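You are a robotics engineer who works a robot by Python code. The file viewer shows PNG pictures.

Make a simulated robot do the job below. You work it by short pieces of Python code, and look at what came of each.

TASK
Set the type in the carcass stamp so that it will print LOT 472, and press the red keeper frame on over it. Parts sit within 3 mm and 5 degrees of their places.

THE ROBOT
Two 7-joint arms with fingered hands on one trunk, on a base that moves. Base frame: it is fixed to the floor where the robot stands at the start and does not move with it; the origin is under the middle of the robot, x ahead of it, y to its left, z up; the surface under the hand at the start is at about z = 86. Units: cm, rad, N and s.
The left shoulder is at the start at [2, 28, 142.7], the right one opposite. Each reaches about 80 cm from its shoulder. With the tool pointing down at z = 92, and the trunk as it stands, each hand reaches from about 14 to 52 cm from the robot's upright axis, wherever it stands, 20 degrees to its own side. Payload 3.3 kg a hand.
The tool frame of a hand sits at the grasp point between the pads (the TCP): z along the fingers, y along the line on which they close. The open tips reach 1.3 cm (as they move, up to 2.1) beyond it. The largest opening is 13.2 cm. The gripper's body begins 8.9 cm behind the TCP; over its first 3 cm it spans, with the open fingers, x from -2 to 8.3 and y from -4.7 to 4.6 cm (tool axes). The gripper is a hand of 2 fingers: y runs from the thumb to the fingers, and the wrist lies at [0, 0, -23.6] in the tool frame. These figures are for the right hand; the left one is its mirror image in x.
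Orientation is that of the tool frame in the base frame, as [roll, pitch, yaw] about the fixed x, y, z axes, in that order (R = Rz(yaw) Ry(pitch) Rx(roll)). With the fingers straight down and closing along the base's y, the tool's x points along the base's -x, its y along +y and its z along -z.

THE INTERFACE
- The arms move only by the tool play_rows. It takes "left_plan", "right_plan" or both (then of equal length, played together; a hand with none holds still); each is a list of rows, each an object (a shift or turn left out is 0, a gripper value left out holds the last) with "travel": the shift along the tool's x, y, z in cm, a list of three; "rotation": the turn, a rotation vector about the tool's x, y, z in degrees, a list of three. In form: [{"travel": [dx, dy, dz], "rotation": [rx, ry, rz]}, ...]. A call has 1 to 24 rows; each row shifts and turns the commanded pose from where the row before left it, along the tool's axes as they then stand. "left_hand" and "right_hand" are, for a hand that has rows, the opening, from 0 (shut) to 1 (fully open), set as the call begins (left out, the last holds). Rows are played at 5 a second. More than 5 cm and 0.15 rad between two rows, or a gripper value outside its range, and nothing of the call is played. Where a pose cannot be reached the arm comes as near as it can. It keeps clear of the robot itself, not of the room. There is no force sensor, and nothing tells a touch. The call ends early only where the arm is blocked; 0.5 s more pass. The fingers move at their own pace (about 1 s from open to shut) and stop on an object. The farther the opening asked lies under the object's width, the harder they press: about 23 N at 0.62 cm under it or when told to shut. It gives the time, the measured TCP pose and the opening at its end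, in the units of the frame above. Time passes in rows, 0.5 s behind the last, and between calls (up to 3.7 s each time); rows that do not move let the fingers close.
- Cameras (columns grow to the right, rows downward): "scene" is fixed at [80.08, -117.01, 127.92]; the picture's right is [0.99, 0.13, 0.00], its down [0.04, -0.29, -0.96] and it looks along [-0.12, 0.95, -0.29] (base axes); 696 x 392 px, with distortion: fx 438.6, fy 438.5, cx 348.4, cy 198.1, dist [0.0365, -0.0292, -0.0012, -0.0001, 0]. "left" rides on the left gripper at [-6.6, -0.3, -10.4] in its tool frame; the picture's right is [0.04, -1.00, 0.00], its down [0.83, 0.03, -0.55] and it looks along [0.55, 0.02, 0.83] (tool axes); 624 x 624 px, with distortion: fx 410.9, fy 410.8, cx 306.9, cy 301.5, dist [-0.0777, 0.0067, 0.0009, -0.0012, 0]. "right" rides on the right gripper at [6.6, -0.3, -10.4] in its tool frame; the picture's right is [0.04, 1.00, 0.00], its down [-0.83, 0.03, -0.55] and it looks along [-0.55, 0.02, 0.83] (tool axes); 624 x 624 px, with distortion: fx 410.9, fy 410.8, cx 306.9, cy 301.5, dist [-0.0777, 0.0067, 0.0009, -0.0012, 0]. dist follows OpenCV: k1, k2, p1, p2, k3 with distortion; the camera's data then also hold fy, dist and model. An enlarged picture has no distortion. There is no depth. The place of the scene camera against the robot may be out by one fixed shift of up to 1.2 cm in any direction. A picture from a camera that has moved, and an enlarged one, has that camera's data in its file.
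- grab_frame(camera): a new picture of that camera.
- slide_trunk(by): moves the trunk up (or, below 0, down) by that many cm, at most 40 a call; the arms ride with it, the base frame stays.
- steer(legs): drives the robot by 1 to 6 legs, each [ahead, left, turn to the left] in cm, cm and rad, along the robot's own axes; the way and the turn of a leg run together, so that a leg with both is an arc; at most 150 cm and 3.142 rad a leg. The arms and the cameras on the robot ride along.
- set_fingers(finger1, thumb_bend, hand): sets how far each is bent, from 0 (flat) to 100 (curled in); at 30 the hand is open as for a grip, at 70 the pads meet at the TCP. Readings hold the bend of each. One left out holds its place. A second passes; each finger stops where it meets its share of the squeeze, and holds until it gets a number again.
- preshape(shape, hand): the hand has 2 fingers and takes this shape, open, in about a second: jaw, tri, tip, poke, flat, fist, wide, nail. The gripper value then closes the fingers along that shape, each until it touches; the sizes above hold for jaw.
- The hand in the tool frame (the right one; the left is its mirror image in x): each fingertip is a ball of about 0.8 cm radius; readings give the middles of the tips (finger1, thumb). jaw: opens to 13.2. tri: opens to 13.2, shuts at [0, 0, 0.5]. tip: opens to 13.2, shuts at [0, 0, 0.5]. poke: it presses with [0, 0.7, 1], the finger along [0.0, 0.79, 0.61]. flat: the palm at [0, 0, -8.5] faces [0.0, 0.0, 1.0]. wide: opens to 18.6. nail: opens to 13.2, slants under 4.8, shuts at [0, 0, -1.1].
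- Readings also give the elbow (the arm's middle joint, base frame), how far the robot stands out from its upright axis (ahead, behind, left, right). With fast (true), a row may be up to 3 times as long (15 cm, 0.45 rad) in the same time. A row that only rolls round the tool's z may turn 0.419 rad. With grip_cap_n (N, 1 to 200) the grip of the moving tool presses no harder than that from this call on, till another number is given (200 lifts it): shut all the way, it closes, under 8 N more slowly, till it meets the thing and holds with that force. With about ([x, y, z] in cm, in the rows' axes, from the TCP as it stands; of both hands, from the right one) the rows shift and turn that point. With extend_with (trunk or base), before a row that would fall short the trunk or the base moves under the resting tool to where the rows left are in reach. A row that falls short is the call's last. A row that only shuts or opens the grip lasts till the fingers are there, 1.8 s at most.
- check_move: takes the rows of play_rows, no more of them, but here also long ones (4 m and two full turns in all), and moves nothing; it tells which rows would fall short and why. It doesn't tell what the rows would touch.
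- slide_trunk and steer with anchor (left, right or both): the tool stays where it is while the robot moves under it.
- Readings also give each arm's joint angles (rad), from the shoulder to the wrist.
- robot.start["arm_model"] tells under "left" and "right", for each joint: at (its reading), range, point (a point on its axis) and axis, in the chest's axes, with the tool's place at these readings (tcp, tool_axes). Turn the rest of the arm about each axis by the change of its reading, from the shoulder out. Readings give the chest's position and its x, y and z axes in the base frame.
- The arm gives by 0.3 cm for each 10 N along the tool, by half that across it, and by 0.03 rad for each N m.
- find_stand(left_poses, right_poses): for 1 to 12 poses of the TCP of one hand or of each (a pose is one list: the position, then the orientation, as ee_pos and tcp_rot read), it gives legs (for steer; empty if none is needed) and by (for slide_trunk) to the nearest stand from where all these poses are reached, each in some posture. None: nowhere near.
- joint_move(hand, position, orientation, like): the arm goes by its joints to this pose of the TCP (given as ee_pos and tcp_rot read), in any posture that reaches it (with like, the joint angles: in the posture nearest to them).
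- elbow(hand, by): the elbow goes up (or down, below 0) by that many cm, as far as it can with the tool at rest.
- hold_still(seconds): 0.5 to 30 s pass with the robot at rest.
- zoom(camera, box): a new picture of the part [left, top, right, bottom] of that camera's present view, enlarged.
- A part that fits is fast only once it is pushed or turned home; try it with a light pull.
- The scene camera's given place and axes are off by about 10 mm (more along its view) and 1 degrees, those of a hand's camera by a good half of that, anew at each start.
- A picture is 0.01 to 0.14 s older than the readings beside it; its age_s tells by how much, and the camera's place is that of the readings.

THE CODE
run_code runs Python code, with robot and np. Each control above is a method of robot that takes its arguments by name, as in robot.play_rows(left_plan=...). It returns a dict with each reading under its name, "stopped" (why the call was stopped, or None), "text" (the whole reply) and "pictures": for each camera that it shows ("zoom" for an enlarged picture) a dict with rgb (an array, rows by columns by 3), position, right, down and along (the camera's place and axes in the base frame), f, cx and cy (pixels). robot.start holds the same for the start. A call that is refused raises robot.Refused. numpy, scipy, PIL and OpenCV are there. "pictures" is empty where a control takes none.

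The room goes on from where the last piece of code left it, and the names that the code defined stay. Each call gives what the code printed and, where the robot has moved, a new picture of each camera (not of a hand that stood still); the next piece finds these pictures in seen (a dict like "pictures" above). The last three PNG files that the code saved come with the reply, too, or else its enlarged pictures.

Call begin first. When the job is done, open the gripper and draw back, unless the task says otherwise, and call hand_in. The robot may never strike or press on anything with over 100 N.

Request:
begin()

```text
The code runs in /workdir/runs/start0.
t: 0.0
left_ee_pos: [34.85, -1.8, 122.11]
left_tcp_rot: [3.141, -0.001, -3.14]
left_finger_gap: 13.19
left_shape: jaw
left_bend: [30.0, 30.0]
left_fingertips: [[-0.05, 7.4, 0.49], [-0.05, -7.49, 0.51]]
left_joint angles: [1.974, -0.257, -1.689, 1.297, -1.461, 0.431, -1.587]
left_elbow: [27.51, 17.8, 152.87]
right_ee_pos: [40.54, -32.43, 125.43]
right_tcp_rot: [3.141, 0.001, -3.141]
right_finger_gap: 13.18
right_shape: jaw
right_bend: [30.0, 30.0]
right_fingertips: [[0.01, 7.44, 0.54], [-0.02, -7.38, 0.48]]
right_joint angles: [-0.803, 2.552, 0.843, 1.707, -1.246, 0.576, 0.979]
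right_elbow: [21.32, -42.5, 158.84]
trunk travel left (down, up): [-70.8, 5.3]
robot x, y, heading: [0.16, 0.01, 0.001]
stands out: [45.5, 28.0, 34.1, 50.3]
chest position: [0.55, -0.12, 142.64]
chest axes: [[1.0, 0.0, -0.0043], [0.0, 1.0, 0.0018], [0.0043, -0.0018, 1.0]]
at 0 s; pictures: scene, right, left
```

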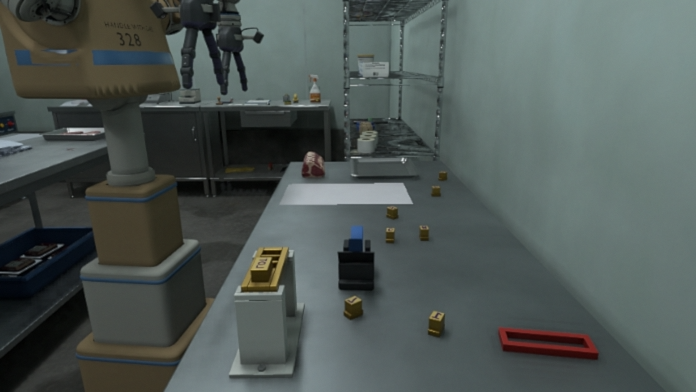

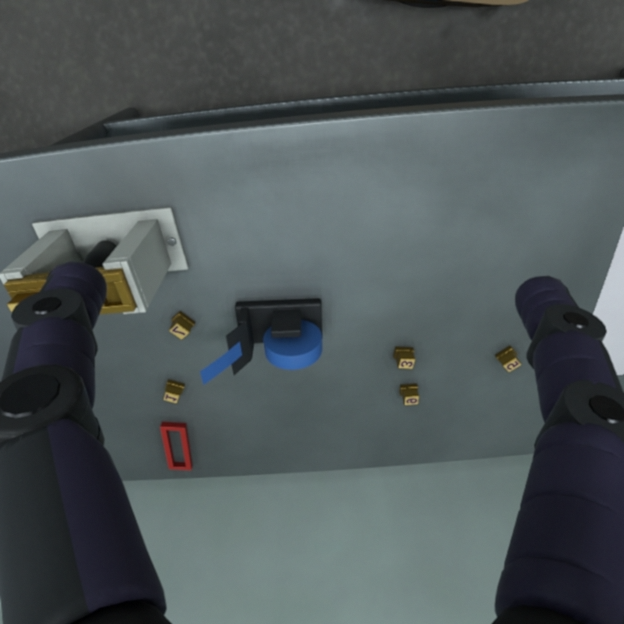

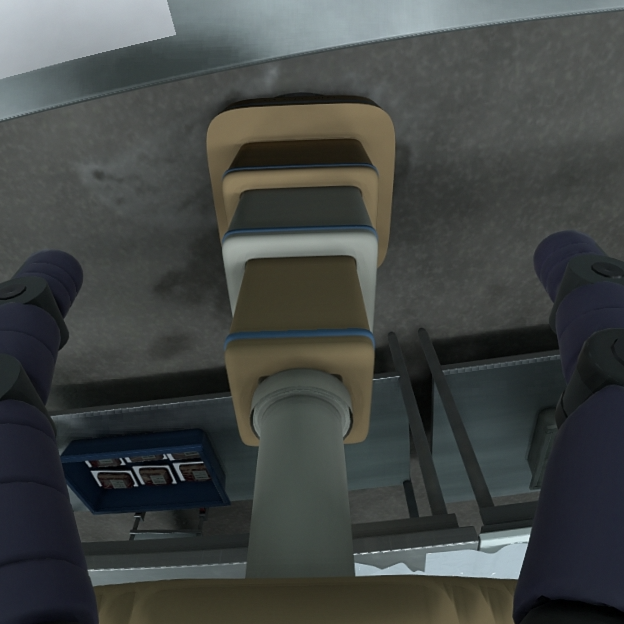

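```python
import json
print({k:(v if k not in('pictures','text') else None) for k,v in robot.start.items()})
from PIL import Image
def save(p,name):
    Image.fromarray(np.asarray(p['rgb']).astype(np.uint8)).save(name)
for c,p in robot.start['pictures'].items():
    print(c,{k:v for k,v in p.items() if k!='rgb'})
r=robot.zoom(camera='scene',box=[210,230,330,385]); save(r['pictures']['zoom'],'a.png'); print({k:v for k,v in r['pictures']['zoom'].items() if k!='rgb'}, r['pictures']['zoom']['rgb'].shape)
r=robot.zoom(camera='scene',box=[320,160,470,350]); save(r['pictures']['zoom'],'b.png')
r=robot.zoom(camera='scene',box=[480,300,620,380]); save(r['pictures']['zoom'],'c.png')
```

```text
{'stopped': None, 'text': None, 't': 0.0, 'left_ee_pos': [34.85, -1.8, 122.11], 'left_tcp_rot': [3.141, -0.001, -3.14], 'left_finger_gap': 13.19, 'left_shape': 'jaw', 'left_bend': [30.0, 30.0], 'left_fingertips': [[-0.05, 7.4, 0.49], [-0.05, -7.49, 0.51]], 'left_joint angles': [1.974, -0.257, -1.689, 1.297, -1.461, 0.431, -1.587], 'left_elbow': [27.51, 17.8, 152.87], 'right_ee_pos': [40.54, -32.43, 125.43], 'right_tcp_rot': [3.141, 0.001, -3.141], 'right_finger_gap': 13.18, 'right_shape': 'jaw', 'right_bend': [30.0, 30.0], 'right_fingertips': [[0.01, 7.44, 0.54], [-0.02, -7.38, 0.48]], 'right_joint angles': [-0.803, 2.552, 0.843, 1.707, -1.246, 0.576, 0.979], 'right_elbow': [21.32, -42.5, 158.84], 'trunk travel left (down, up)': [-70.8, 5.3], 'robot x, y, heading': [0.16, 0.01, 0.001], 'stands out': [45.5, 28.0, 34.1, 50.3], 'chest position': [0.55, -0.12, 142.64], 'chest axes': [[1.0, 0.0, -0.0043], [0.0, 1.0, 0.0018], [0.0043, -0.0018, 1.0]], 'pictures': None, 'arm_model': {'left': {'at': [1.97362, -0.25726, -1.6893, 1.29748, -1.46154, 0.4311, -1.58598], 'range': [[-1.15192, 2.96706], [-0.40143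, 2.56563], [-2.56563, 2.56563], [0.03491, 2.51327], [-1.46608, 1.46608], [-2.00713, 2.00713], [-3.00197, 3.00197]], 'point': [[1.46, 21.67, 0.06], [1.46, 28.27, 0.05], [9.22, 26.05, 3.39], [26.8, 18.16, 10.61], [30.58, -1.47, 9.92], [33.58, -1.44, 3.51], [33.62, -1.46, -1.99]], 'axis': [[0.0, -1.0, 0.0018], [-0.3955, 0.0016, 0.9185], [-0.8882, 0.2538, -0.383], [0.4204, 0.1128, -0.9003], [-0.9053, -0.0149, -0.4246], [-0.0151, 0.9999, -0.0029], [-0.0075, 0.0028, 1.0]], 'slides': [False, False, False, False, False, False, False], 'tcp': [33.76, -1.51, -20.12], 'tool_axes': [[-1.0, 0.0001, -0.0075], [0.0001, 1.0, -0.0028], [0.0075, -0.0028, -1.0]]}, 'right': {'at': [-0.80198, 2.55219, 0.84282, 1.70641, -1.24582, 0.57526, 0.97983], 'range': [[-1.15192, 2.96706], [-0.40143, 2.56563], [-2.56563, 2.56563], [0.03491, 2.51327], [-1.46608, 1.46608], [-2.00713, 2.00713], [-3.00197, 3.00197]], 'point': [[1.46, -21.17, 0.13], [1.46, -27.77, 0.15], [6.66, -32.62, 5.22], [20.95, -42.17, 16.54], [36.26, -29.84, 12.85], [39.5, -32.0, 6.94], [39.55, -32.01, 1.44]], 'axis': [[0.0, -1.0, 0.0018], [-0.698, 0.0013, 0.7161], [0.5953, -0.5548, 0.5812], [-0.2561, 0.5545, 0.7917], [0.6928, -0.4659, 0.5505], [0.557, 0.8305, 0.0019], [0.0074, -0.0027, -1.0]], 'slides': [False, False, False, False, False, False, False], 'tcp': [39.68, -32.06, -16.69], 'tool_axes': [[-1.0, -0.0001, -0.0074], [-0.0001, 1.0, -0.0027], [0.0074, -0.0027, -1.0]]}}}
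scene {'position': array([  80.08, -117.01,  127.92]), 'right': array([0.992 , 0.1263, 0.    ]), 'down': array([ 0.0366, -0.2875, -0.9571]), 'along': array([-0.1209,  0.9494, -0.2898]), 'f': 438.6, 'cx': 348.4, 'cy': 198.1, 'fy': 438.5, 'dist': array([ 0.0365, -0.0292, -0.0012, -0.0001,  0.    ]), 'model': 'radial', 'age_s': 0.023}
right {'position': array([ 33.99, -32.8 , 135.73]), 'right': array([-0.0396,  0.9993,  0.002 ]), 'down': array([0.8327, 0.0319, 0.5528]), 'along': array([ 0.5523,  0.0236, -0.8333]), 'f': 410.9, 'cx': 306.9, 'cy': 301.5, 'fy': 410.8, 'dist': array([-0.0777,  0.0067,  0.0009, -0.0012,  0.    ]), 'model': 'radial', 'age_s': 0.037}
left {'position': array([ 41.33,  -2.27, 132.4 ]), 'right': array([-0.0403, -0.9992, -0.0011]), 'down': array([-0.8317,  0.0329,  0.5542]), 'along': array([-0.5537,  0.0231, -0.8324]), 'f': 410.9, 'cx': 306.9, 'cy': 301.5, 'fy': 410.8, 'dist': array([-0.0777,  0.0067,  0.0009, -0.0012,  0.    ]), 'model': 'radial', 'age_s': 0.047}
{'position': array([  80.08, -117.01,  127.92]), 'right': array([0.992 , 0.1263, 0.    ]), 'down': array([ 0.0366, -0.2875, -0.9571]), 'along': array([-0.1209,  0.9494, -0.2898]), 'f': 1107.1, 'cx': 545.1, 'cy': -80.6, 'age_s': 0.023} (390, 696, 3)
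at 0 s; pictures: a.png, b.png, c.png
```

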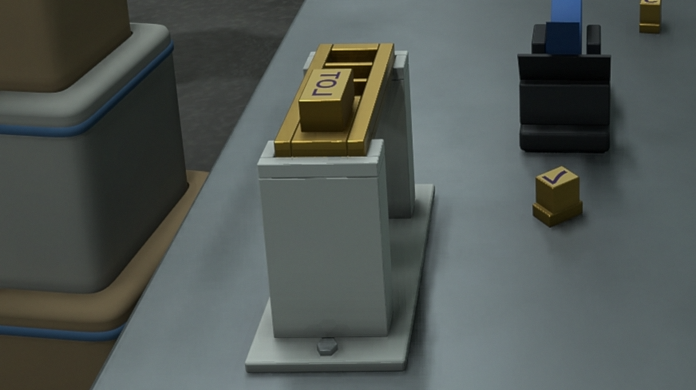

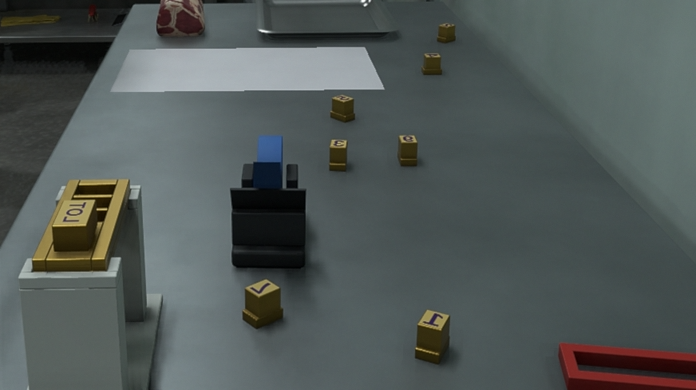

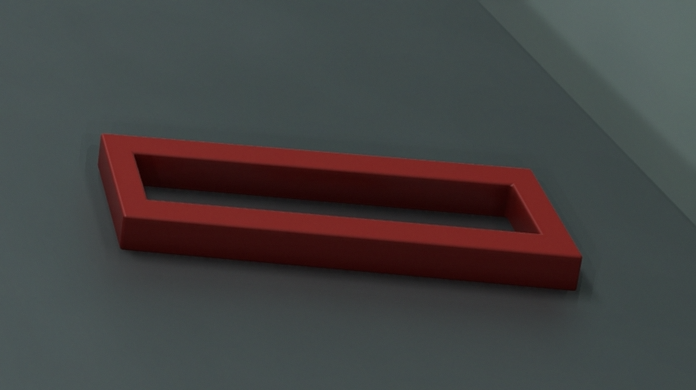

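```python
r=robot.zoom(camera='scene',box=[210,235,326,300]); save(r['pictures']['zoom'],'a.png')
r=robot.zoom(camera='right',box=[370,300,550,440]); save(r['pictures']['zoom'],'b.png')
r=robot.zoom(camera='right',box=[0,200,260,480]); save(r['pictures']['zoom'],'c.png')
```

```text
at 0 s; pictures: a.png, b.png, c.png
```

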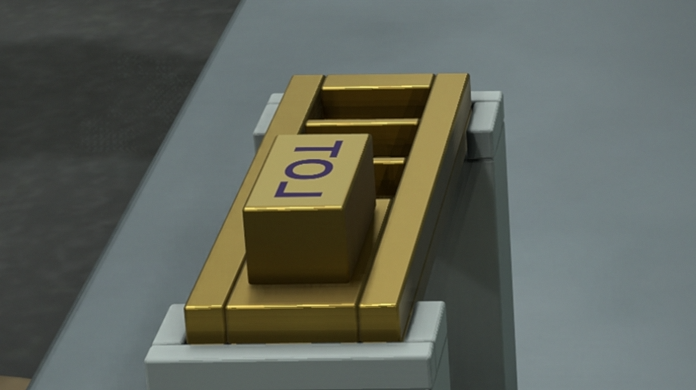

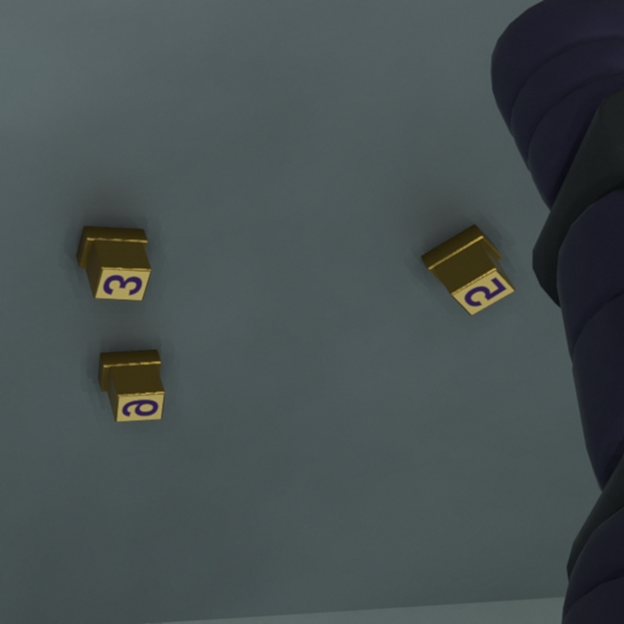

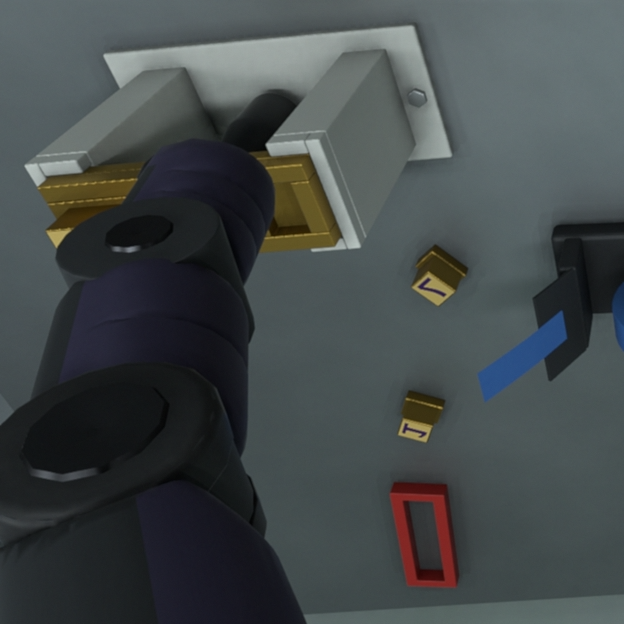

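```python
import cv2
from scipy.spatial.transform import Rotation as Rot
np.set_printoptions(precision=2,suppress=True,linewidth=150)
def ray(p,u,v):
    if 'dist' in p and p.get('dist') is not None:
        K=np.array([[p['f'],0,p['cx']],[0,p.get('fy',p['f']),p['cy']],[0,0,1]])
        x,y=cv2.undistortPoints(np.array([[[u,v]]],float),K,np.array(p['dist'],float))[0,0]
    else:
        x,y=(u-p['cx'])/p['f'],(v-p['cy'])/p['f']
    d=x*np.array(p['right'])+y*np.array(p['down'])+np.array(p['along'])
    return np.array(p['position'],float),d/np.linalg.norm(d)
def onz(p,u,v,z):
    o,d=ray(p,u,v); return o+d*(z-o[2])/d[2]
def proj(p,X):
    X=np.atleast_2d(X)-np.array(p['position'])
    c=np.stack([X@p['right'],X@p['down'],X@p['along']],1)
    if p.get('dist') is not None:
        K=np.array([[p['f'],0,p['cx']],[0,p.get('fy',p['f']),p['cy']],[0,0,1]])
        return cv2.projectPoints(c,np.zeros(3),np.zeros(3),K,np.array(p['dist'],float))[0][:,0]
    return np.stack([c[:,0]/c[:,2]*p['f']+p['cx'],c[:,1]/c[:,2]*p['f']+p['cy']],1)
def tri(obs):
    A=np.zeros((3,3));b=np.zeros(3);rs=[]
    for p,u,v in obs:
        o,d=ray(p,u,v);M=np.eye(3)-np.outer(d,d);A+=M;b+=M@o;rs.append((o,M))
    X=np.linalg.solve(A,b)
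    return X,[round(float(np.linalg.norm(M@(X-o))),2) for o,M in rs]
S=robot.start['pictures']['scene'];Rr=robot.start['pictures']['right']
for n,a,b in [('7',(353,301),(179,330)),('1',(437,316),(171,397)),('3',(390,230),(405,363)),('9',(424,228),(411,400)),('2',(392,208),(511,365)),('red corner',(500,328),(186,424)),('red corner',(589,335),(192,468)),('stamp corner',(288,247),(135,309))]:
    print(n,*tri([(S,*a),(Rr,*b)]))
for a in [(436,187),(443,172)]: print(onz(S,*a,88.5))
for a in [(229,373),(293,374),(304,303)]: print(onz(S,*a,86.5))
r=robot.zoom(camera='scene',box=[400,160,480,205]); save(r['pictures']['zoom'],'a.png')
```

```text
7 [ 71.81 -49.79  88.36] [0.62, 0.62]
1 [ 85.96 -53.11  88.49] [0.64, 0.64]
3 [ 76.98 -15.5   88.55] [0.73, 0.73]
9 [ 85.36 -12.96  88.46] [0.76, 0.76]
2 [76.94  1.75 88.6 ] [0.75, 0.75]
red corner [ 95.92 -52.38  86.32] [1.01, 1.01]
red corner [109.25 -52.96  86.59] [0.97, 0.97]
stamp corner [ 60.97 -50.75  98.45] [0.49, 0.49]
[91.36 28.68 88.5 ]
[95.39 51.11 88.5 ]
[ 56.89 -67.45  86.5 ]
[ 65.85 -66.56  86.5 ]
[ 63.11 -47.66  86.5 ]
at 0 s; pictures: a.png
```

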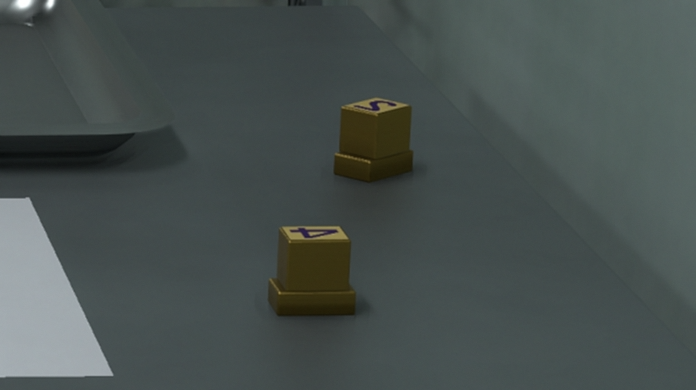

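```python
for a in [(10,157),(300,116),(600,99)]: print('edge',onz(Rr,*a,86))
for a in [(130,480),(300,471),(520,455)]: print('wall',onz(Rr,*a,86))
L=robot.start['pictures']['left']
for a in [(10,118),(300,53),(600,11)]: print('edge',onz(L,*a,86))
for a in [(167,391),(290,163)]: print('edge S',onz(S,*a,86))
for a in [(210,115),(390,110),(300,103),(395,230)]: print('base',onz(L,*a,25),onz(L,*a,30))
def down(yaw): return [np.pi,0,yaw]
for nm,P in [('stamp',[59,-55,101]),('7',[72,-50,88]),('4',[91,28.7,88]),('2',[95.4,51,88]),('frame',[102.5,-54,87])]:
    for h in ('left','right'):
        for yaw in (np.pi,0,np.pi/2,-np.pi/2):
            try:
                r=robot.find_stand(**{h+'_poses':[P+down(yaw)]})
                print(nm,h,round(yaw,2),r['text'])
            except robot.Refused as e: print(nm,h,yaw,e)
```

```text
edge [ 47.05 -68.58  86.  ]
edge [ 41.78 -33.16  86.  ]
edge [37.64  1.28 86.  ]
wall [113.72 -67.02  86.  ]
wall [108.35 -31.14  86.  ]
wall [102.51  13.22  86.  ]
edge [35.91 30.48 86.  ]
edge [40.   -1.51 86.  ]
edge [ 43.55 -31.11  86.  ]
edge S [ 49.77 -71.28  86.  ]
edge S [29.81 70.79 86.  ]
base [25.74 22.2  25.  ] [26.47 21.06 30.  ]
base [ 25.13 -21.81  25.  ] [ 25.88 -20.9   30.  ]
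base [27.44  0.03 25.  ] [28.08 -0.08 30.  ]
base [ -6.79 -25.19  25.  ] [ -4.55 -24.13  30.  ]
stamp left 3.14 legs: [[22.5, -60.0, 0.0]]
by: 0.0
stamp left 0 legs: [[22.5, -60.0, 0.0]]
by: 0.0
stamp left 1.57 legs: [[22.5, -60.0, 0.0]]
by: 0.0
stamp left -1.57 legs: [[22.5, -60.0, 0.0]]
by: 0.0
stamp right 3.14 legs: [[22.5, -7.5, 0.0]]
by: 0.0
stamp right 0 legs: [[22.5, -7.5, 0.0]]
by: 0.0
stamp right 1.57 legs: [[22.5, -7.5, 0.0]]
by: 0.0
stamp right -1.57 legs: [[22.5, -7.5, 0.0]]
by: 0.0
7 left 3.14 legs: [[22.5, -45.0, 0.0], [0.0, 0.0, -0.524]]
by: -20.0
7 left 0 legs: [[22.5, -45.0, 0.0], [0.0, 0.0, -0.524]]
by: -20.0
7 left 1.57 legs: [[22.5, -45.0, 0.0], [0.0, 0.0, -0.524]]
by: -20.0
7 left -1.57 legs: [[22.5, -45.0, 0.0], [0.0, 0.0, -0.524]]
by: -20.0
7 right 3.14 legs: [[22.5, -7.5, 0.0], [0.0, 0.0, 0.262]]
by: -20.0
7 right 0 legs: [[22.5, -7.5, 0.0], [0.0, 0.0, 0.262]]
by: -20.0
7 right 1.57 legs: [[22.5, -7.5, 0.0], [0.0, 0.0, 0.262]]
by: -20.0
7 right -1.57 legs: [[22.5, -7.5, 0.0], [0.0, 0.0, 0.262]]
by: -20.0
4 left 3.14 legs: [[22.5, -7.5, 0.0], [0.0, 0.0, -1.047]]
by: -30.0
4 left 0 legs: [[22.5, -7.5, 0.0], [0.0, 0.0, -1.047]]
by: -30.0
4 left 1.57 legs: [[22.5, -7.5, 0.0], [0.0, 0.0, -1.047]]
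by: -30.0
4 left -1.57 legs: [[22.5, -7.5, 0.0], [0.0, 0.0, -1.047]]
by: -30.0
4 right 3.14 legs: [[15.0, 22.5, 0.0], [0.0, 0.0, 1.571]]
by: -30.0
4 right 0 legs: [[15.0, 22.5, 0.0], [0.0, 0.0, 1.571]]
by: -30.0
4 right 1.57 legs: [[15.0, 22.5, 0.0], [0.0, 0.0, 1.571]]
by: -30.0
4 right -1.57 legs: [[15.0, 22.5, 0.0], [0.0, 0.0, 1.571]]
by: -30.0
2 left 3.14 legs: None
by: None
2 left 0 legs: None
by: None
2 left 1.57 legs: None
by: None
2 left -1.57 legs: None
by: None
2 right 3.14 legs: None
by: None
2 right 0 legs: None
by: None
2 right 1.57 legs: None
by: None
2 right -1.57 legs: None
by: None
frame left 3.14 legs: [[90.0, -105.0, 0.0]]
by: 0.0
frame left 0 legs: [[90.0, -105.0, 0.0]]
by: 0.0
frame left 1.57 legs: [[90.0, -105.0, 0.0]]
by: 0.0
frame left -1.57 legs: [[90.0, -105.0, 0.0]]
by: 0.0
frame right 3.14 legs: [[22.5, -52.5, 0.0], [0.0, 0.0, 1.571]]
by: -30.0
frame right 0 legs: [[22.5, -52.5, 0.0], [0.0, 0.0, 1.571]]
by: -30.0
frame right 1.57 legs: [[22.5, -52.5, 0.0], [0.0, 0.0, 1.571]]
by: -30.0
frame right -1.57 legs: [[22.5, -52.5, 0.0], [0.0, 0.0, 1.571]]
by: -30.0
at 0 s; pictures: scene
```

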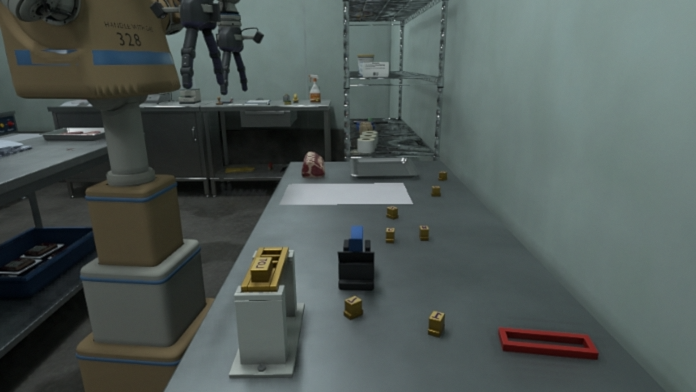

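```python
last=dict(robot.start)
def upd(r):
    global last
    for k,v in r.items():
        if k not in('pictures',): last[k]=v
    if r.get('stopped'): print('STOPPED:',r['stopped'])
    return r
def pose(h):
    return np.array(last[h+'_ee_pos'],float),Rot.from_euler('xyz',last[h+'_tcp_rot']).as_matrix()
def rows_to(p0,R0,p1,R1,step=3.0,astep=0.12):
    rv=Rot.from_matrix(R0.T@R1).as_rotvec()
    n=int(max(1,np.ceil(np.linalg.norm(p1-p0)/step),np.ceil(np.linalg.norm(rv)/astep)))
    rows=[];R=R0.copy()
    for i in range(n):
        rows.append({'travel':(R.T@((p1-p0)/n)).tolist(),'rotation':np.degrees(rv/n).tolist()})
        R=R@Rot.from_rotvec(rv/n).as_matrix()
    return rows
def go(h,p=None,R=None,step=3.0,astep=0.12,grip=None,quiet=False,**kw):
    p0,R0=pose(h)
    p1=p0 if p is None else np.array(p,float); R1=R0 if R is None else R
    rows=rows_to(p0,R0,p1,R1,step,astep)
    for i in range(0,len(rows),24):
        a={h+'_plan':rows[i:i+24]}
        if grip is not None: a[h+'_hand']=grip
        r=upd(robot.play_rows(**a,**kw))
        if r.get('stopped'): break
    p2,R2=pose(h)
    e=np.degrees(np.linalg.norm(Rot.from_matrix(R2.T@R1).as_rotvec()))
    if not quiet or np.linalg.norm(p2-p1)>0.5: print(h,'at',p2,'err',p2-p1,'ang %.2f'%e,'gap',last[h+'_finger_gap'])
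    return r
def chk(h,p,R):
    p0,R0=pose(h)
    rows=rows_to(p0,R0,np.array(p,float),R,step=6,astep=0.3)
    return robot.check_move(**{h+'_plan':rows})['text']
def Rz(a): return Rot.from_euler('z',a).as_matrix()
def Rax(ax,a): return Rot.from_rotvec(np.array(ax,float)/np.linalg.norm(ax)*a).as_matrix()
R0d=np.diag([-1.,1,-1])
def Rd(yaw_deg): return Rz(np.radians(yaw_deg))@R0d
shots={}
def shot(h,name=None):
    r=robot.grab_frame(camera=h); p=r['pictures'][h]
    p['tool']=pose(h) if h!='scene' else None
    if name: shots[name]=p
    return p
shots['r0']=Rr; Rr['tool']=pose('right')
print(chk('right',[22,-40,105],Rd(0)))
r=go('right',[22,-40,105],Rd(0))
print(r['text'])
p=shot('right','r1')
```

```text
every row is in reach
right fingertips at the last pose, as now bent (base frame): [[21.9, -32.5, 104.6], [21.9, -47.3, 104.6]]
right at [ 21.93 -39.94 105.26] err [-0.07  0.06  0.26] ang 0.10 gap 13.18
t: 3.2
left_ee_pos: [34.83, -1.82, 122.1]
left_tcp_rot: [3.139, -0.002, -3.14]
left_finger_gap: 13.19
left_shape: jaw
left_bend: [30.0, 30.0]
left_fingertips: [[-0.05, 7.4, 0.49], [-0.05, -7.49, 0.51]]
left_joint angles: [1.976, -0.257, -1.691, 1.293, -1.463, 0.435, -1.592]
left_elbow: [27.51, 17.8, 152.87]
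right_ee_pos: [21.93, -39.94, 105.26]
right_tcp_rot: [3.14, 0.0, -3.141]
right_finger_gap: 13.18
right_shape: jaw
right_bend: [30.0, 30.0]
right_fingertips: [[0.01, 7.44, 0.54], [-0.02, -7.38, 0.48]]
right_joint angles: [-0.949, 2.011, 0.36, 2.363, -0.929, -0.241, 0.995]
right_elbow: [14.51, -53.74, 148.31]
right joints allow a turn about the tool's z of: [1.92, -4.014]
trunk travel left (down, up): [-70.8, 5.3]
robot x, y, heading: [0.16, 0.01, 0.001]
stands out: [43.8, 28.0, 34.0, 61.8]
chest position: [0.43, -0.4, 142.57]
chest axes: [[1.0, 0.0, -0.0035], [0.0, 1.0, 0.0024], [0.0035, -0.0024, 1.0]]
at 3 s; pictures: scene, right
```

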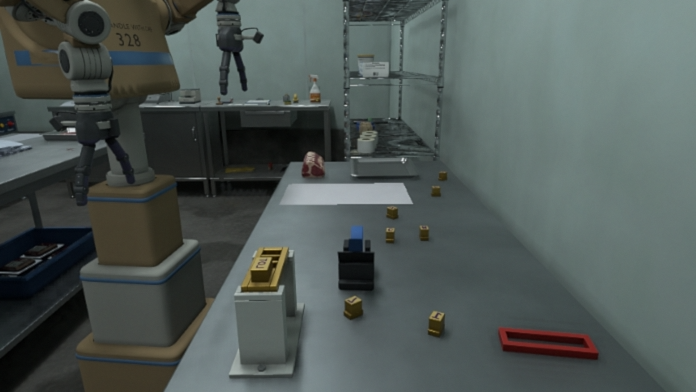

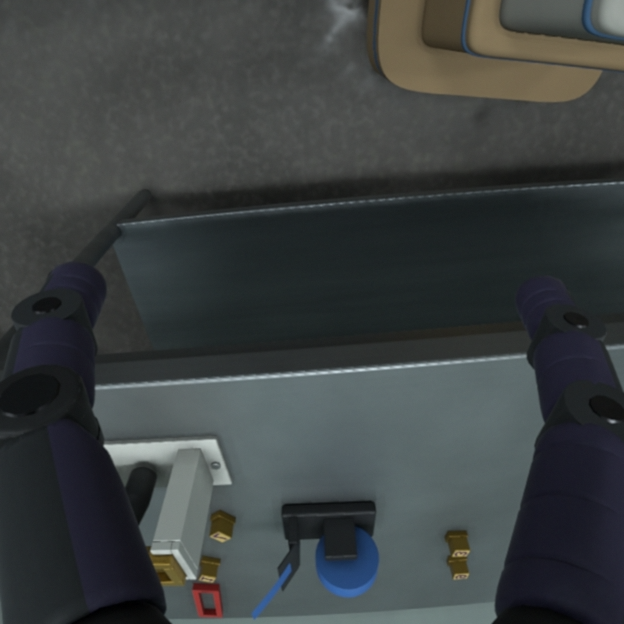

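```python
r1=shots['r1']
ph=np.radians(7.6); N=np.array([np.cos(ph),np.sin(ph),0]);T=np.array([-np.sin(ph),np.cos(ph),0]);Z=np.array([0,0,1.])
def nt(p): return np.array([p@N,p@T,p[2]])
X,e=tri([(Rr,107,125),(r1,119,226)]);print('shelf corner',X,nt(X),e)
for a in [(300,207),(600,183)]: print('shelf',nt(onz(r1,*a,X[2])))
print('leg',nt(onz(r1,147,193,0)),nt(onz(Rr,135,112,0)))
for a in [(110,384),(300,373),(520,358)]: print('edge',onz(r1,*a,86),nt(onz(r1,*a,86)))
for z in (15,20,25,30):
  print(z,[onz(r1,*a,z) for a in [(379,20),(480,97),(400,86),(600,80)]])
for n,a,b in [('7',(179,330),(220,534)),('1',(171,397),(208,578)),('3',(405,363),(459,553)),('9',(411,400),(460,577)),('plate',(171,208),(218,437)),('plate',(188,269),(232,484))]:
    print(n,*tri([(Rr,*a),(r1,*b)]))
print(tri([(r1,466,55),(S,78,340)]))
```

```text
shelf corner [ 54.37 -82.65  26.62] [ 42.96 -89.12  26.62] [0.06, 0.06]
shelf [ 42.62 -46.35  26.62]
shelf [42.21 22.47 26.62]
leg [ 43.71 -91.57  -0.  ] [ 43.62 -91.62   0.  ]
edge [ 45.66 -59.05  86.  ] [ 37.45 -64.56  86.  ]
edge [ 43.22 -39.74  86.  ] [ 37.59 -45.1   86.  ]
edge [ 40.6  -18.27  86.  ] [ 37.82 -23.48  86.  ]
15 [array([ 10.76, -25.17,  15.  ]), array([24.34, -0.27, 15.  ]), array([ 23.27, -18.95,  15.  ]), array([18.3 , 27.15, 15.  ])]
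20 [array([ 10.98, -25.92,  20.  ]), array([23.88, -2.25, 20.  ]), array([ 22.87, -20.01,  20.  ]), array([18.15, 23.8 , 20.  ])]
25 [array([ 11.2 , -26.67,  25.  ]), array([23.43, -4.24, 25.  ]), array([ 22.47, -21.07,  25.  ]), array([18.  , 20.45, 25.  ])]
30 [array([ 11.43, -27.42,  30.  ]), array([22.98, -6.22, 30.  ]), array([ 22.08, -22.13,  30.  ]), array([17.84, 17.11, 30.  ])]
7 [ 71.16 -49.76  88.18] [0.21, 0.21]
1 [ 85.15 -52.9   88.31] [0.28, 0.28]
3 [ 76.54 -15.58  87.96] [0.1, 0.1]
9 [ 84.76 -13.13  87.99] [0.07, 0.07]
plate [ 53.14 -48.84  86.3 ] [0.3, 0.3]
plate [ 61.83 -47.73  86.52] [0.19, 0.19]
(array([ 10.91, -30.47,  68.29]), [7.83, 7.83])
at 3 s; pictures: none, as the robot has not moved
```

```python
for n,a,b in [('top',(372,338),(150,198)),('mid',(376,237),(176,281)),('low',(377,171),(190,358))]:
    print(n,*tri([(L,*a),(S,*b)]))
r=robot.zoom(camera='scene',box=[0,0,300,392]); save(r['pictures']['zoom'],'a.png'); zs=r['pictures']['zoom']
AM=robot.start['arm_model']
def fk(h,q,full=False):
    m=AM[h];R=np.eye(3);t=np.zeros(3);pts=[];axs=[]
    for i in range(7):
        a=np.array(m['axis'][i]);a=a/np.linalg.norm(a);p=np.array(m['point'][i])
        pts.append(R@p+t);axs.append(R@a)
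        Ri=Rot.from_rotvec(a*(q[i]-m['at'][i])).as_matrix()
        t=t+R@(p-Ri@p);R=R@Ri
    P=R@np.array(m['tcp'])+t;RR=R@np.array(m['tool_axes']).T
    return (P,RR,np.array(pts),np.array(axs)) if full else (P,RR)
def chest(): return np.array(last['chest position']),np.array(last['chest axes']).T
c,C=chest();P,RR=fk('right',last['right_joint angles']);print(c+C@P,pose('right')[0]);print(C@RR)
from scipy.optimize import least_squares
def ik(h,P,R,q0=None,n=12,seed=0):
    rg=np.array(AM[h]['range']);rs=np.random.RandomState(seed);out=[]
    mid=rg.mean(1);hw=(rg[:,1]-rg[:,0])/2
    for k in range(n):
        q=np.clip(q0,rg[:,0]+.02,rg[:,1]-.02) if (k==0 and q0 is not None) else rs.uniform(rg[:,0]+.1,rg[:,1]-.1)
        def f(q):
            p,r=fk(h,q);return np.r_[p-P,20*Rot.from_matrix(r.T@R).as_rotvec(),0.05*((q-mid)/hw)**3]
        s=least_squares(f,q,bounds=(rg[:,0],rg[:,1]),max_nfev=60)
        if np.linalg.norm(s.fun[:6])<0.05: out.append((np.min(hw-abs(s.x-mid)),s.x))
    return sorted(out,key=lambda a:-a[0])
for h in('right',):
    print(fk(h,np.array([0,0,0,0.035,0,0,0]),True))
```

```text
top [10.55 -8.63 93.17] [0.79, 0.79]
mid [ 14.99 -11.64  70.13] [2.55, 2.55]
low [ 18.7  -15.08  46.96] [2.17, 2.17]
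[ 21.58 -39.82 105.57] [ 21.93 -39.94 105.26]
[[-1. -0.  0.]
 [-0.  1.  0.]
 [-0.  0. -1.]]
(array([  3.53, -27.92, -79.54]), array([[-0.  ,  1.  ,  0.04],
       [ 1.  ,  0.  , -0.  ],
       [-0.  ,  0.04, -1.  ]]), array([[  1.46, -21.17,   0.13],
       [  1.45, -27.77,   0.15],
       [  1.49, -27.78,  -8.59],
       [  4.4 , -27.82, -28.96],
       [  2.34, -27.85, -48.85],
       [  2.62, -27.87, -55.93],
       [  2.83, -27.89, -61.42]]), array([[ 0.  , -1.  ,  0.  ],
       [-1.  ,  0.  , -0.  ],
       [ 0.  , -0.  , -1.  ],
       [ 0.  , -1.  ,  0.  ],
       [-1.  , -0.  , -0.04],
       [ 0.  , -1.  ,  0.  ],
       [ 0.04, -0.  , -1.  ]]))
at 3 s; pictures: a.png
```

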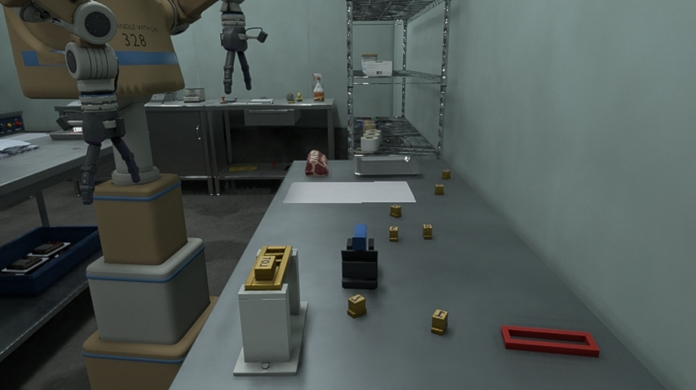

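```python
go('right',[35,-42,122],Rd(0))
go('left',[30,22,122],Rd(0))
def base(): return np.array(last['robot x, y, heading'],float)
def drive(n,t,hd_deg=None,**kw):
    b=base();tg=n*N+t*T;d=tg[:2]-b[:2];c,s=np.cos(b[2]),np.sin(b[2])
    legs=[]
    if np.linalg.norm(d)>0.2: legs.append([c*d[0]+s*d[1],-s*d[0]+c*d[1],0])
    if hd_deg is not None:
        a=(np.radians(hd_deg)-b[2]+np.pi)%(2*np.pi)-np.pi
        if abs(a)>0.003: legs.append([0,0,a])
    r=upd(robot.steer(legs=legs,**kw));b=base()
    print('base n,t',nt(np.r_[b[:2],0])[:2],'hd',np.degrees(b[2]));return r
drive(0,0,97.6)
r=drive(10,0)
print(r['text'])
```

```text
right at [ 35.14 -41.93 121.85] err [ 0.14  0.07 -0.15] ang 0.10 gap 13.18
left at [ 29.79  22.22 122.01] err [-0.21  0.22  0.01] ang 0.11 gap 13.19
base n,t [0.24 0.22] hd 95.34017710976899
base n,t [ 9.94 -0.16] hd 95.22558555074282
t: 14.7
left_ee_pos: [-15.22, 28.58, 121.97]
left_tcp_rot: [-3.139, 0.002, -1.477]
left_finger_gap: 13.19
left_shape: jaw
left_bend: [30.0, 30.0]
left_fingertips: [[-0.05, 7.4, 0.49], [-0.05, -7.49, 0.51]]
left_joint angles: [2.224, 0.579, -1.943, 2.286, -1.215, 0.401, -1.463]
left_elbow: [-34.02, 20.28, 157.73]
right_ee_pos: [48.06, 39.83, 121.78]
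right_tcp_rot: [3.139, -0.004, -1.478]
right_finger_gap: 13.18
right_shape: jaw
right_bend: [30.0, 30.0]
right_fingertips: [[0.01, 7.44, 0.54], [-0.02, -7.38, 0.48]]
right_joint angles: [-0.597, 2.302, 0.496, 1.911, -1.136, 0.469, 0.838]
right_elbow: [56.65, 21.26, 158.04]
trunk travel left (down, up): [-70.8, 5.3]
robot x, y, heading: [9.87, 1.16, 1.662]
stands out: [40.0, 29.5, 48.3, 56.7]
chest position: [9.77, 1.54, 142.54]
chest axes: [[-0.0923, 0.9957, -0.0036], [-0.9957, -0.0923, 0.0013], [0.001, 0.0037, 1.0]]
at 15 s; pictures: scene, right, left
```

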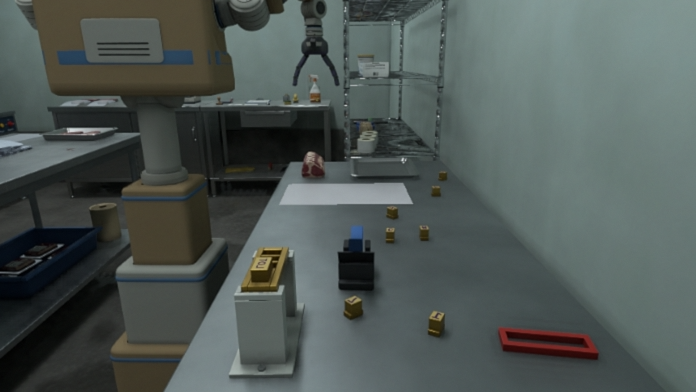

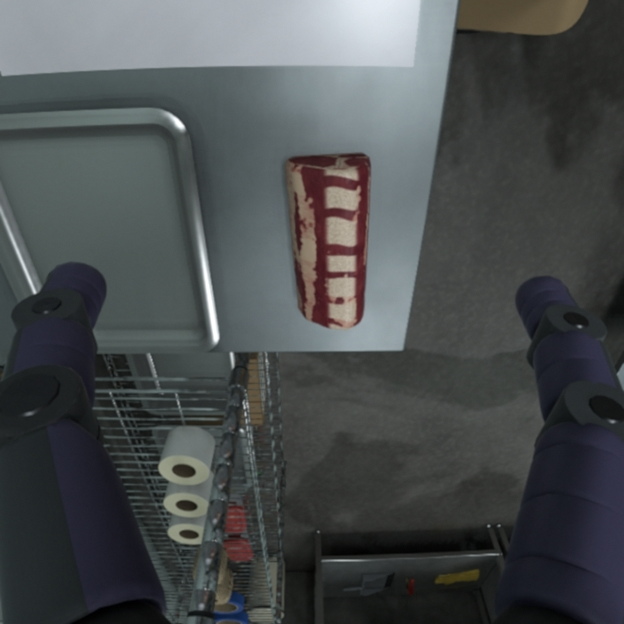

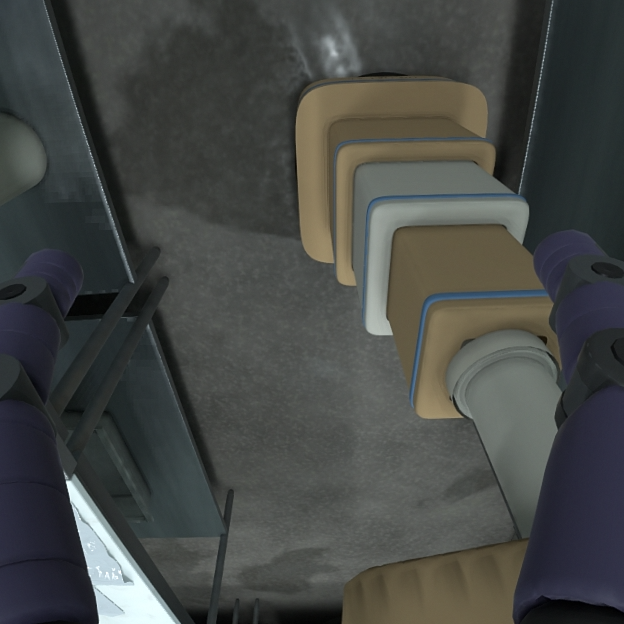

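```python
def W(n,t,z): return n*N+t*T+z*Z
def Rt(yaw): return Rd(7.6+yaw)
print(chk('right',W(75,25,116),Rt(0)))
r=go('right',W(75,25,116),Rt(0))
print(last['right_joint angles'],last['right_elbow'])
p=shot('right','r2')
```

```text
every row is in reach
right fingertips at the last pose, as now bent (base frame): [[70.2, 42.1, 115.6], [72.1, 27.5, 115.6]]
right at [ 71.13  34.79 115.94] err [ 0.1   0.09 -0.06] ang 0.26 gap 13.18
[-0.429, 1.944, 0.054, 1.356, -1.243, 0.412, 1.482] [63.49, 15.15, 150.97]
at 18 s; pictures: scene, right
```

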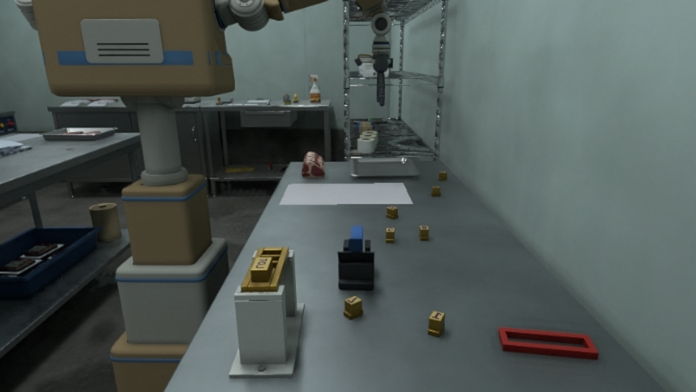

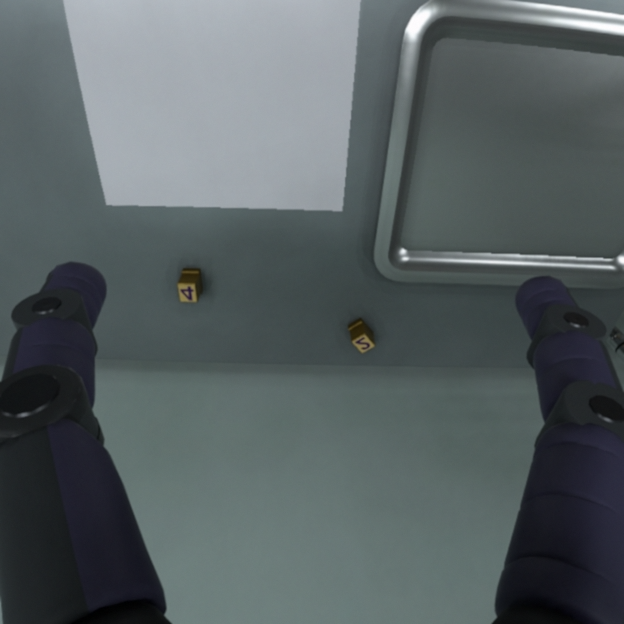

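```python
def zm(cam,u,v,half,name=None):
    r=robot.zoom(camera=cam,box=[u-half,v-half,u+half,v+half]);p=r['pictures']['zoom']
    if cam!='scene': p['tool']=pose(cam)
    if name: shots[name]=p
    return p
def zat(cam,X,half,name=None):
    p=robot.grab_frame(camera=cam)['pictures'][cam];u,v=proj(p,X)[0]
    if cam=='scene':
        r=robot.zoom(camera=cam,box=[u-half,v-half*0.56,u+half,v+half*0.56]);p=r['pictures']['zoom']
        if name: shots[name]=p
        return p
    u=float(np.clip(u,half,624-half));v=float(np.clip(v,half,624-half))
    return zm(cam,u,v,half,name)
def topview(p,c,half=3,px=600,grid=1.0):
    # view from above, +N up, +T left
    s=2*half/px;j,i=np.meshgrid(np.arange(px),np.arange(px))
    X=np.array(c)[None]+((px/2-i.ravel())*s)[:,None]*N+((px/2-j.ravel())*s)[:,None]*T
    uv=proj(p,X).astype(np.float32).reshape(px,px,2)
    im=cv2.remap(np.asarray(p['rgb']).astype(np.uint8),uv[...,0],uv[...,1],cv2.INTER_CUBIC)
    if grid:
        c_=nt(np.array(c))
        for k in np.arange(np.ceil((c_[0]-half)/grid),np.floor((c_[0]+half)/grid)+1)*grid:
            y=int(round(px/2-(k-c_[0])/s));cv2.line(im,(0,y),(14,y),(255,255,255),1);cv2.putText(im,'%g'%k,(16,y+4),0,0.4,(255,255,255),1)
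        for k in np.arange(np.ceil((c_[1]-half)/grid),np.floor((c_[1]+half)/grid)+1)*grid:
            x=int(round(px/2-(k-c_[1])/s));cv2.line(im,(x,0),(x,14),(255,255,255),1);cv2.putText(im,'%g'%k,(x-10,26),0,0.4,(255,255,255),1)
    return im
def sv(im,name): Image.fromarray(im).save(name)
p=shots['r2']
P4=onz(p,188,293,88.4);P2=onz(p,363,343,88.4);print(nt(P4),nt(P2))
for a in [(110,360),(300,364),(520,367)]: print('wall',nt(onz(p,*a,86)))
a=zm('right',189,287,52,'z4a');b=zm('right',361,338,52,'z2a')
sv(np.hstack([a['rgb'],b['rgb']]),'a.png')
sv(np.hstack([topview(a,P4),topview(b,P2)]),'b.png')
```

```text
[93.21 12.45 88.4 ] [99.61 32.58 88.4 ]
wall [105.78  -0.25  86.  ]
wall [105.42  25.14  86.  ]
wall [105.15  55.16  86.  ]
at 18 s; pictures: a.png, b.png
```

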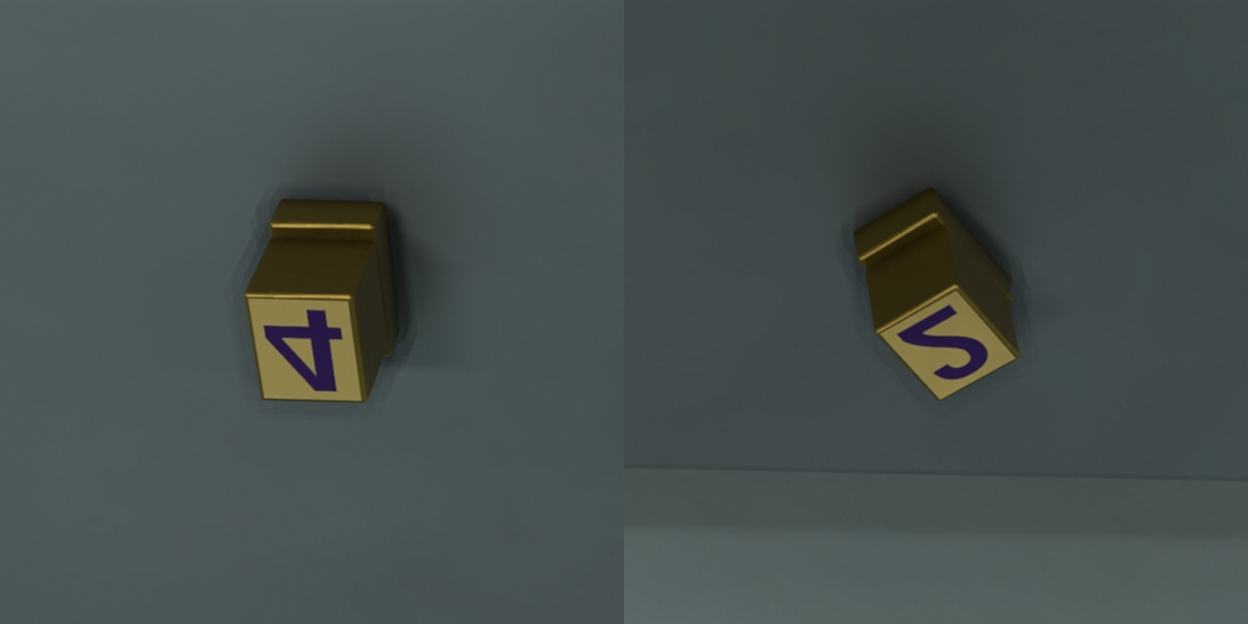

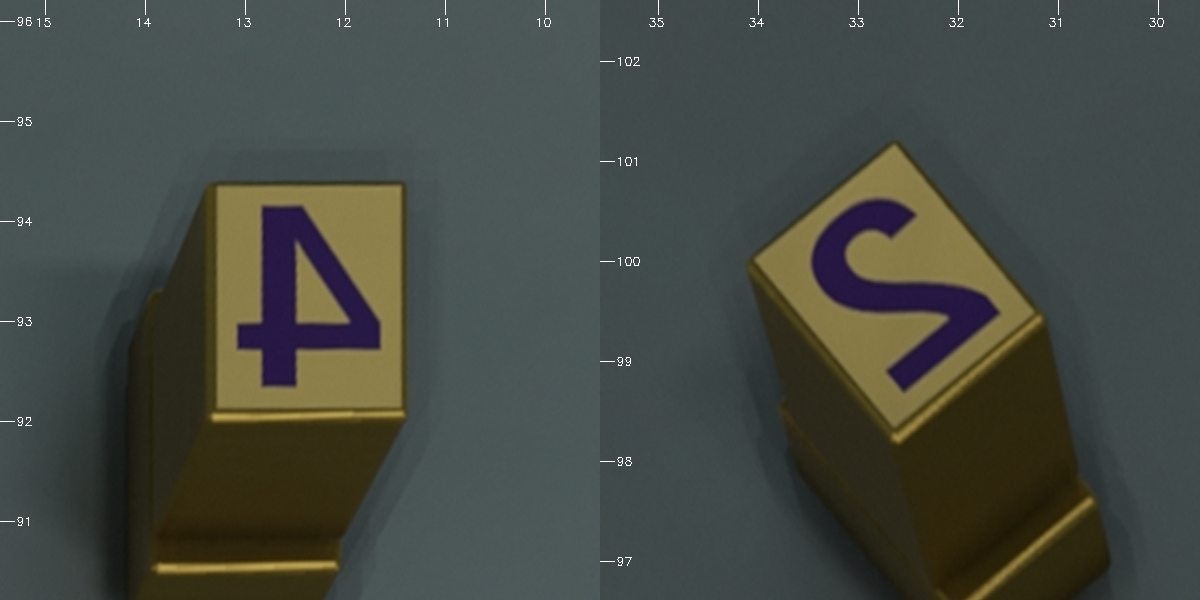

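```python
r=go('right',W(70,15,118),Rt(0))
drive(10,17,97.6)
r=drive(19,17)
r=upd(robot.slide_trunk(by=-12))
print(r['text'])
r=go('right',grip=0.33)
upd(robot.hold_still(seconds=1))
print(last['right_fingertips'],last['right_finger_gap'],nt(pose('right')[0]))
```

```text
right at [ 67.36  24.21 118.32] err [-0.04  0.08  0.32] ang 0.27 gap 13.18
base n,t [10.06 17.27] hd 97.51741673126611
base n,t [18.73 16.78] hd 97.34552939272687
t: 25.9
left_ee_pos: [-9.18, 45.84, 110.09]
left_tcp_rot: [-3.14, 0.002, -1.44]
left_finger_gap: 13.19
left_shape: jaw
left_bend: [30.0, 30.0]
left_fingertips: [[-0.05, 7.4, 0.49], [-0.05, -7.49, 0.51]]
left_joint angles: [2.021, 0.614, -1.662, 2.274, -1.457, 0.379, -1.477]
left_elbow: [-28.63, 38.45, 141.32]
right_ee_pos: [73.44, 44.49, 106.3]
right_tcp_rot: [3.139, -0.003, -2.972]
right_finger_gap: 13.18
right_shape: jaw
right_bend: [30.0, 30.0]
right_fingertips: [[0.01, 7.44, 0.54], [-0.02, -7.38, 0.48]]
right_joint angles: [0.522, 2.066, -0.777, 1.929, -1.223, 0.33, 1.642]
right_elbow: [70.97, 24.46, 142.28]
trunk travel left (down, up): [-58.7, 17.4]
robot x, y, heading: [16.32, 19.11, 1.699]
stands out: [38.8, 29.8, 48.4, 63.7]
chest position: [16.72, 19.59, 130.55]
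chest axes: [[-0.1308, 0.9914, -0.0082], [-0.9914, -0.1308, 0.0013], [0.0003, 0.0083, 1.0]]
right at [ 73.35  44.53 106.09] err [-0.09  0.04 -0.21] ang 0.00 gap 4.19
[[0.04, 3.01, 0.67], [-0.06, -3.05, 0.54]] 4.25 [ 78.6   34.44 106.09]
at 29 s; pictures: scene, right, left
```

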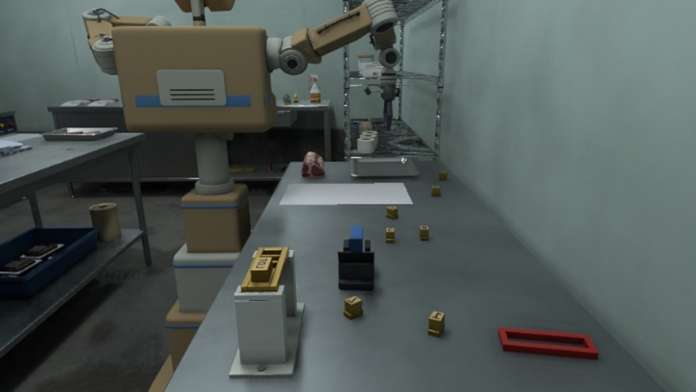

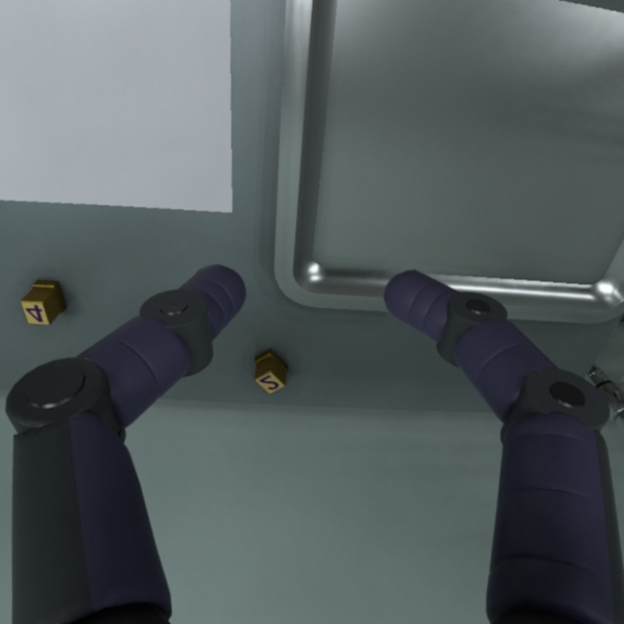

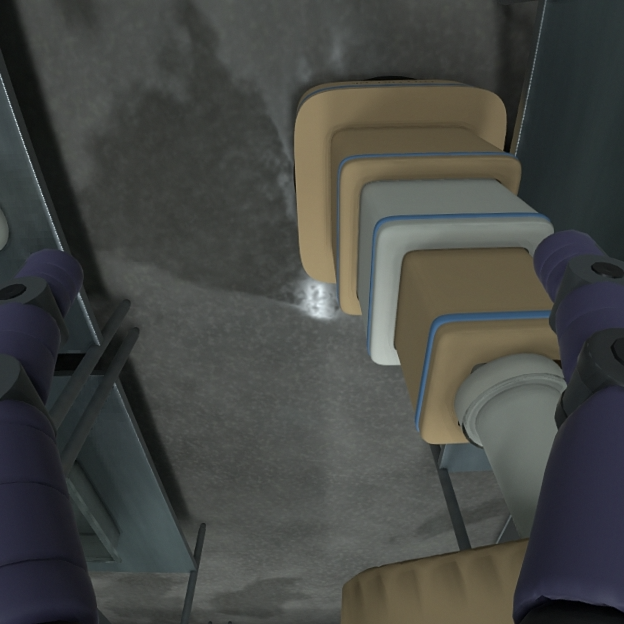

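```python
def glyph(p,X,rad=1.8):
    im=np.asarray(p['rgb']).astype(float);u,v=proj(p,X)[0]
    d=np.linalg.norm(np.array(X)-p['position']);rp=rad/d*p['f']
    r,g,b=im[...,0],im[...,1],im[...,2]
    yy,xx=np.mgrid[:im.shape[0],:im.shape[1]]
    near=(xx-u)**2+(yy-v)**2<rp**2
    pur=((b>g+15)&(r>g-2)&near).astype(np.uint8)
    pur=cv2.morphologyEx(pur,cv2.MORPH_OPEN,np.ones((3,3)))
    n,lab,st,ce=cv2.connectedComponentsWithStats(pur)
    best=None
    for i in range(1,n):
        m=(lab==i).astype(np.uint8)
        ring=(cv2.dilate(m,np.ones((15,15)))>0)&(cv2.dilate(m,np.ones((9,9)))==0)
        yel=np.mean((r[ring]>b[ring]+20))
        if yel>0.7 and (best is None or st[i,4]>st[best,4]): best=i
    if best is None: return None
    return ce[best]
def lean(R,dirv,deg):
    # lean so that the wrist moves toward dirv
    return Rax(np.cross(Z,dirv),np.radians(deg))@R
cal=[]
def view(X,R,off,tag,h='right',half=60):
    p=np.array(X)-R@np.array(off,float)
    t=chk(h,p,R)
    if not t.startswith('every'): print(tag,t);return
    go(h,p,R);upd(robot.hold_still(seconds=0.5))
    z=zat(h,X,half);c=glyph(z,X)
    print(tag,c,proj(z,X),np.round(last[h+'_joint angles'],2))
    if c is not None: cal.append((tag,z,c))
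    return z
ims=[]
ims.append(view(P4,Rt(0),(-3,0,11),'4'))
ims.append(view(P4,Rt(-45),(-1,3,9),'4'))
ims.append(view(P4,Rt(-90),(0,4,9),'4'))
sv(np.hstack([i['rgb'] for i in ims if i is not None]),'a.png')
```

```text
right at [87.66 24.15 99.34] err [-0.11 -0.12 -0.06] ang 0.19 gap 4.29
4 [343.16 317.96] [[311.59 314.06]] [ 0.81  2.21 -1.77  1.48 -0.75  0.49  1.01]
right at [88.28 23.07 97.44] err [0.15 0.18 0.04] ang 0.32 gap 4.29
4 [330.49 318.66] [[308.29 316.1 ]] [ 1.02  2.19 -1.83  1.39 -0.9   0.43  1.66]
right at [86.71 24.12 97.37] err [-0.07 -0.02 -0.03] ang 0.30 gap 4.29
4 [311.35 332.61] [[307.   317.68]] [ 1.2   2.24 -1.77  1.45 -1.09  0.28  2.4 ]
at 37 s; pictures: scene, right, a.png
```

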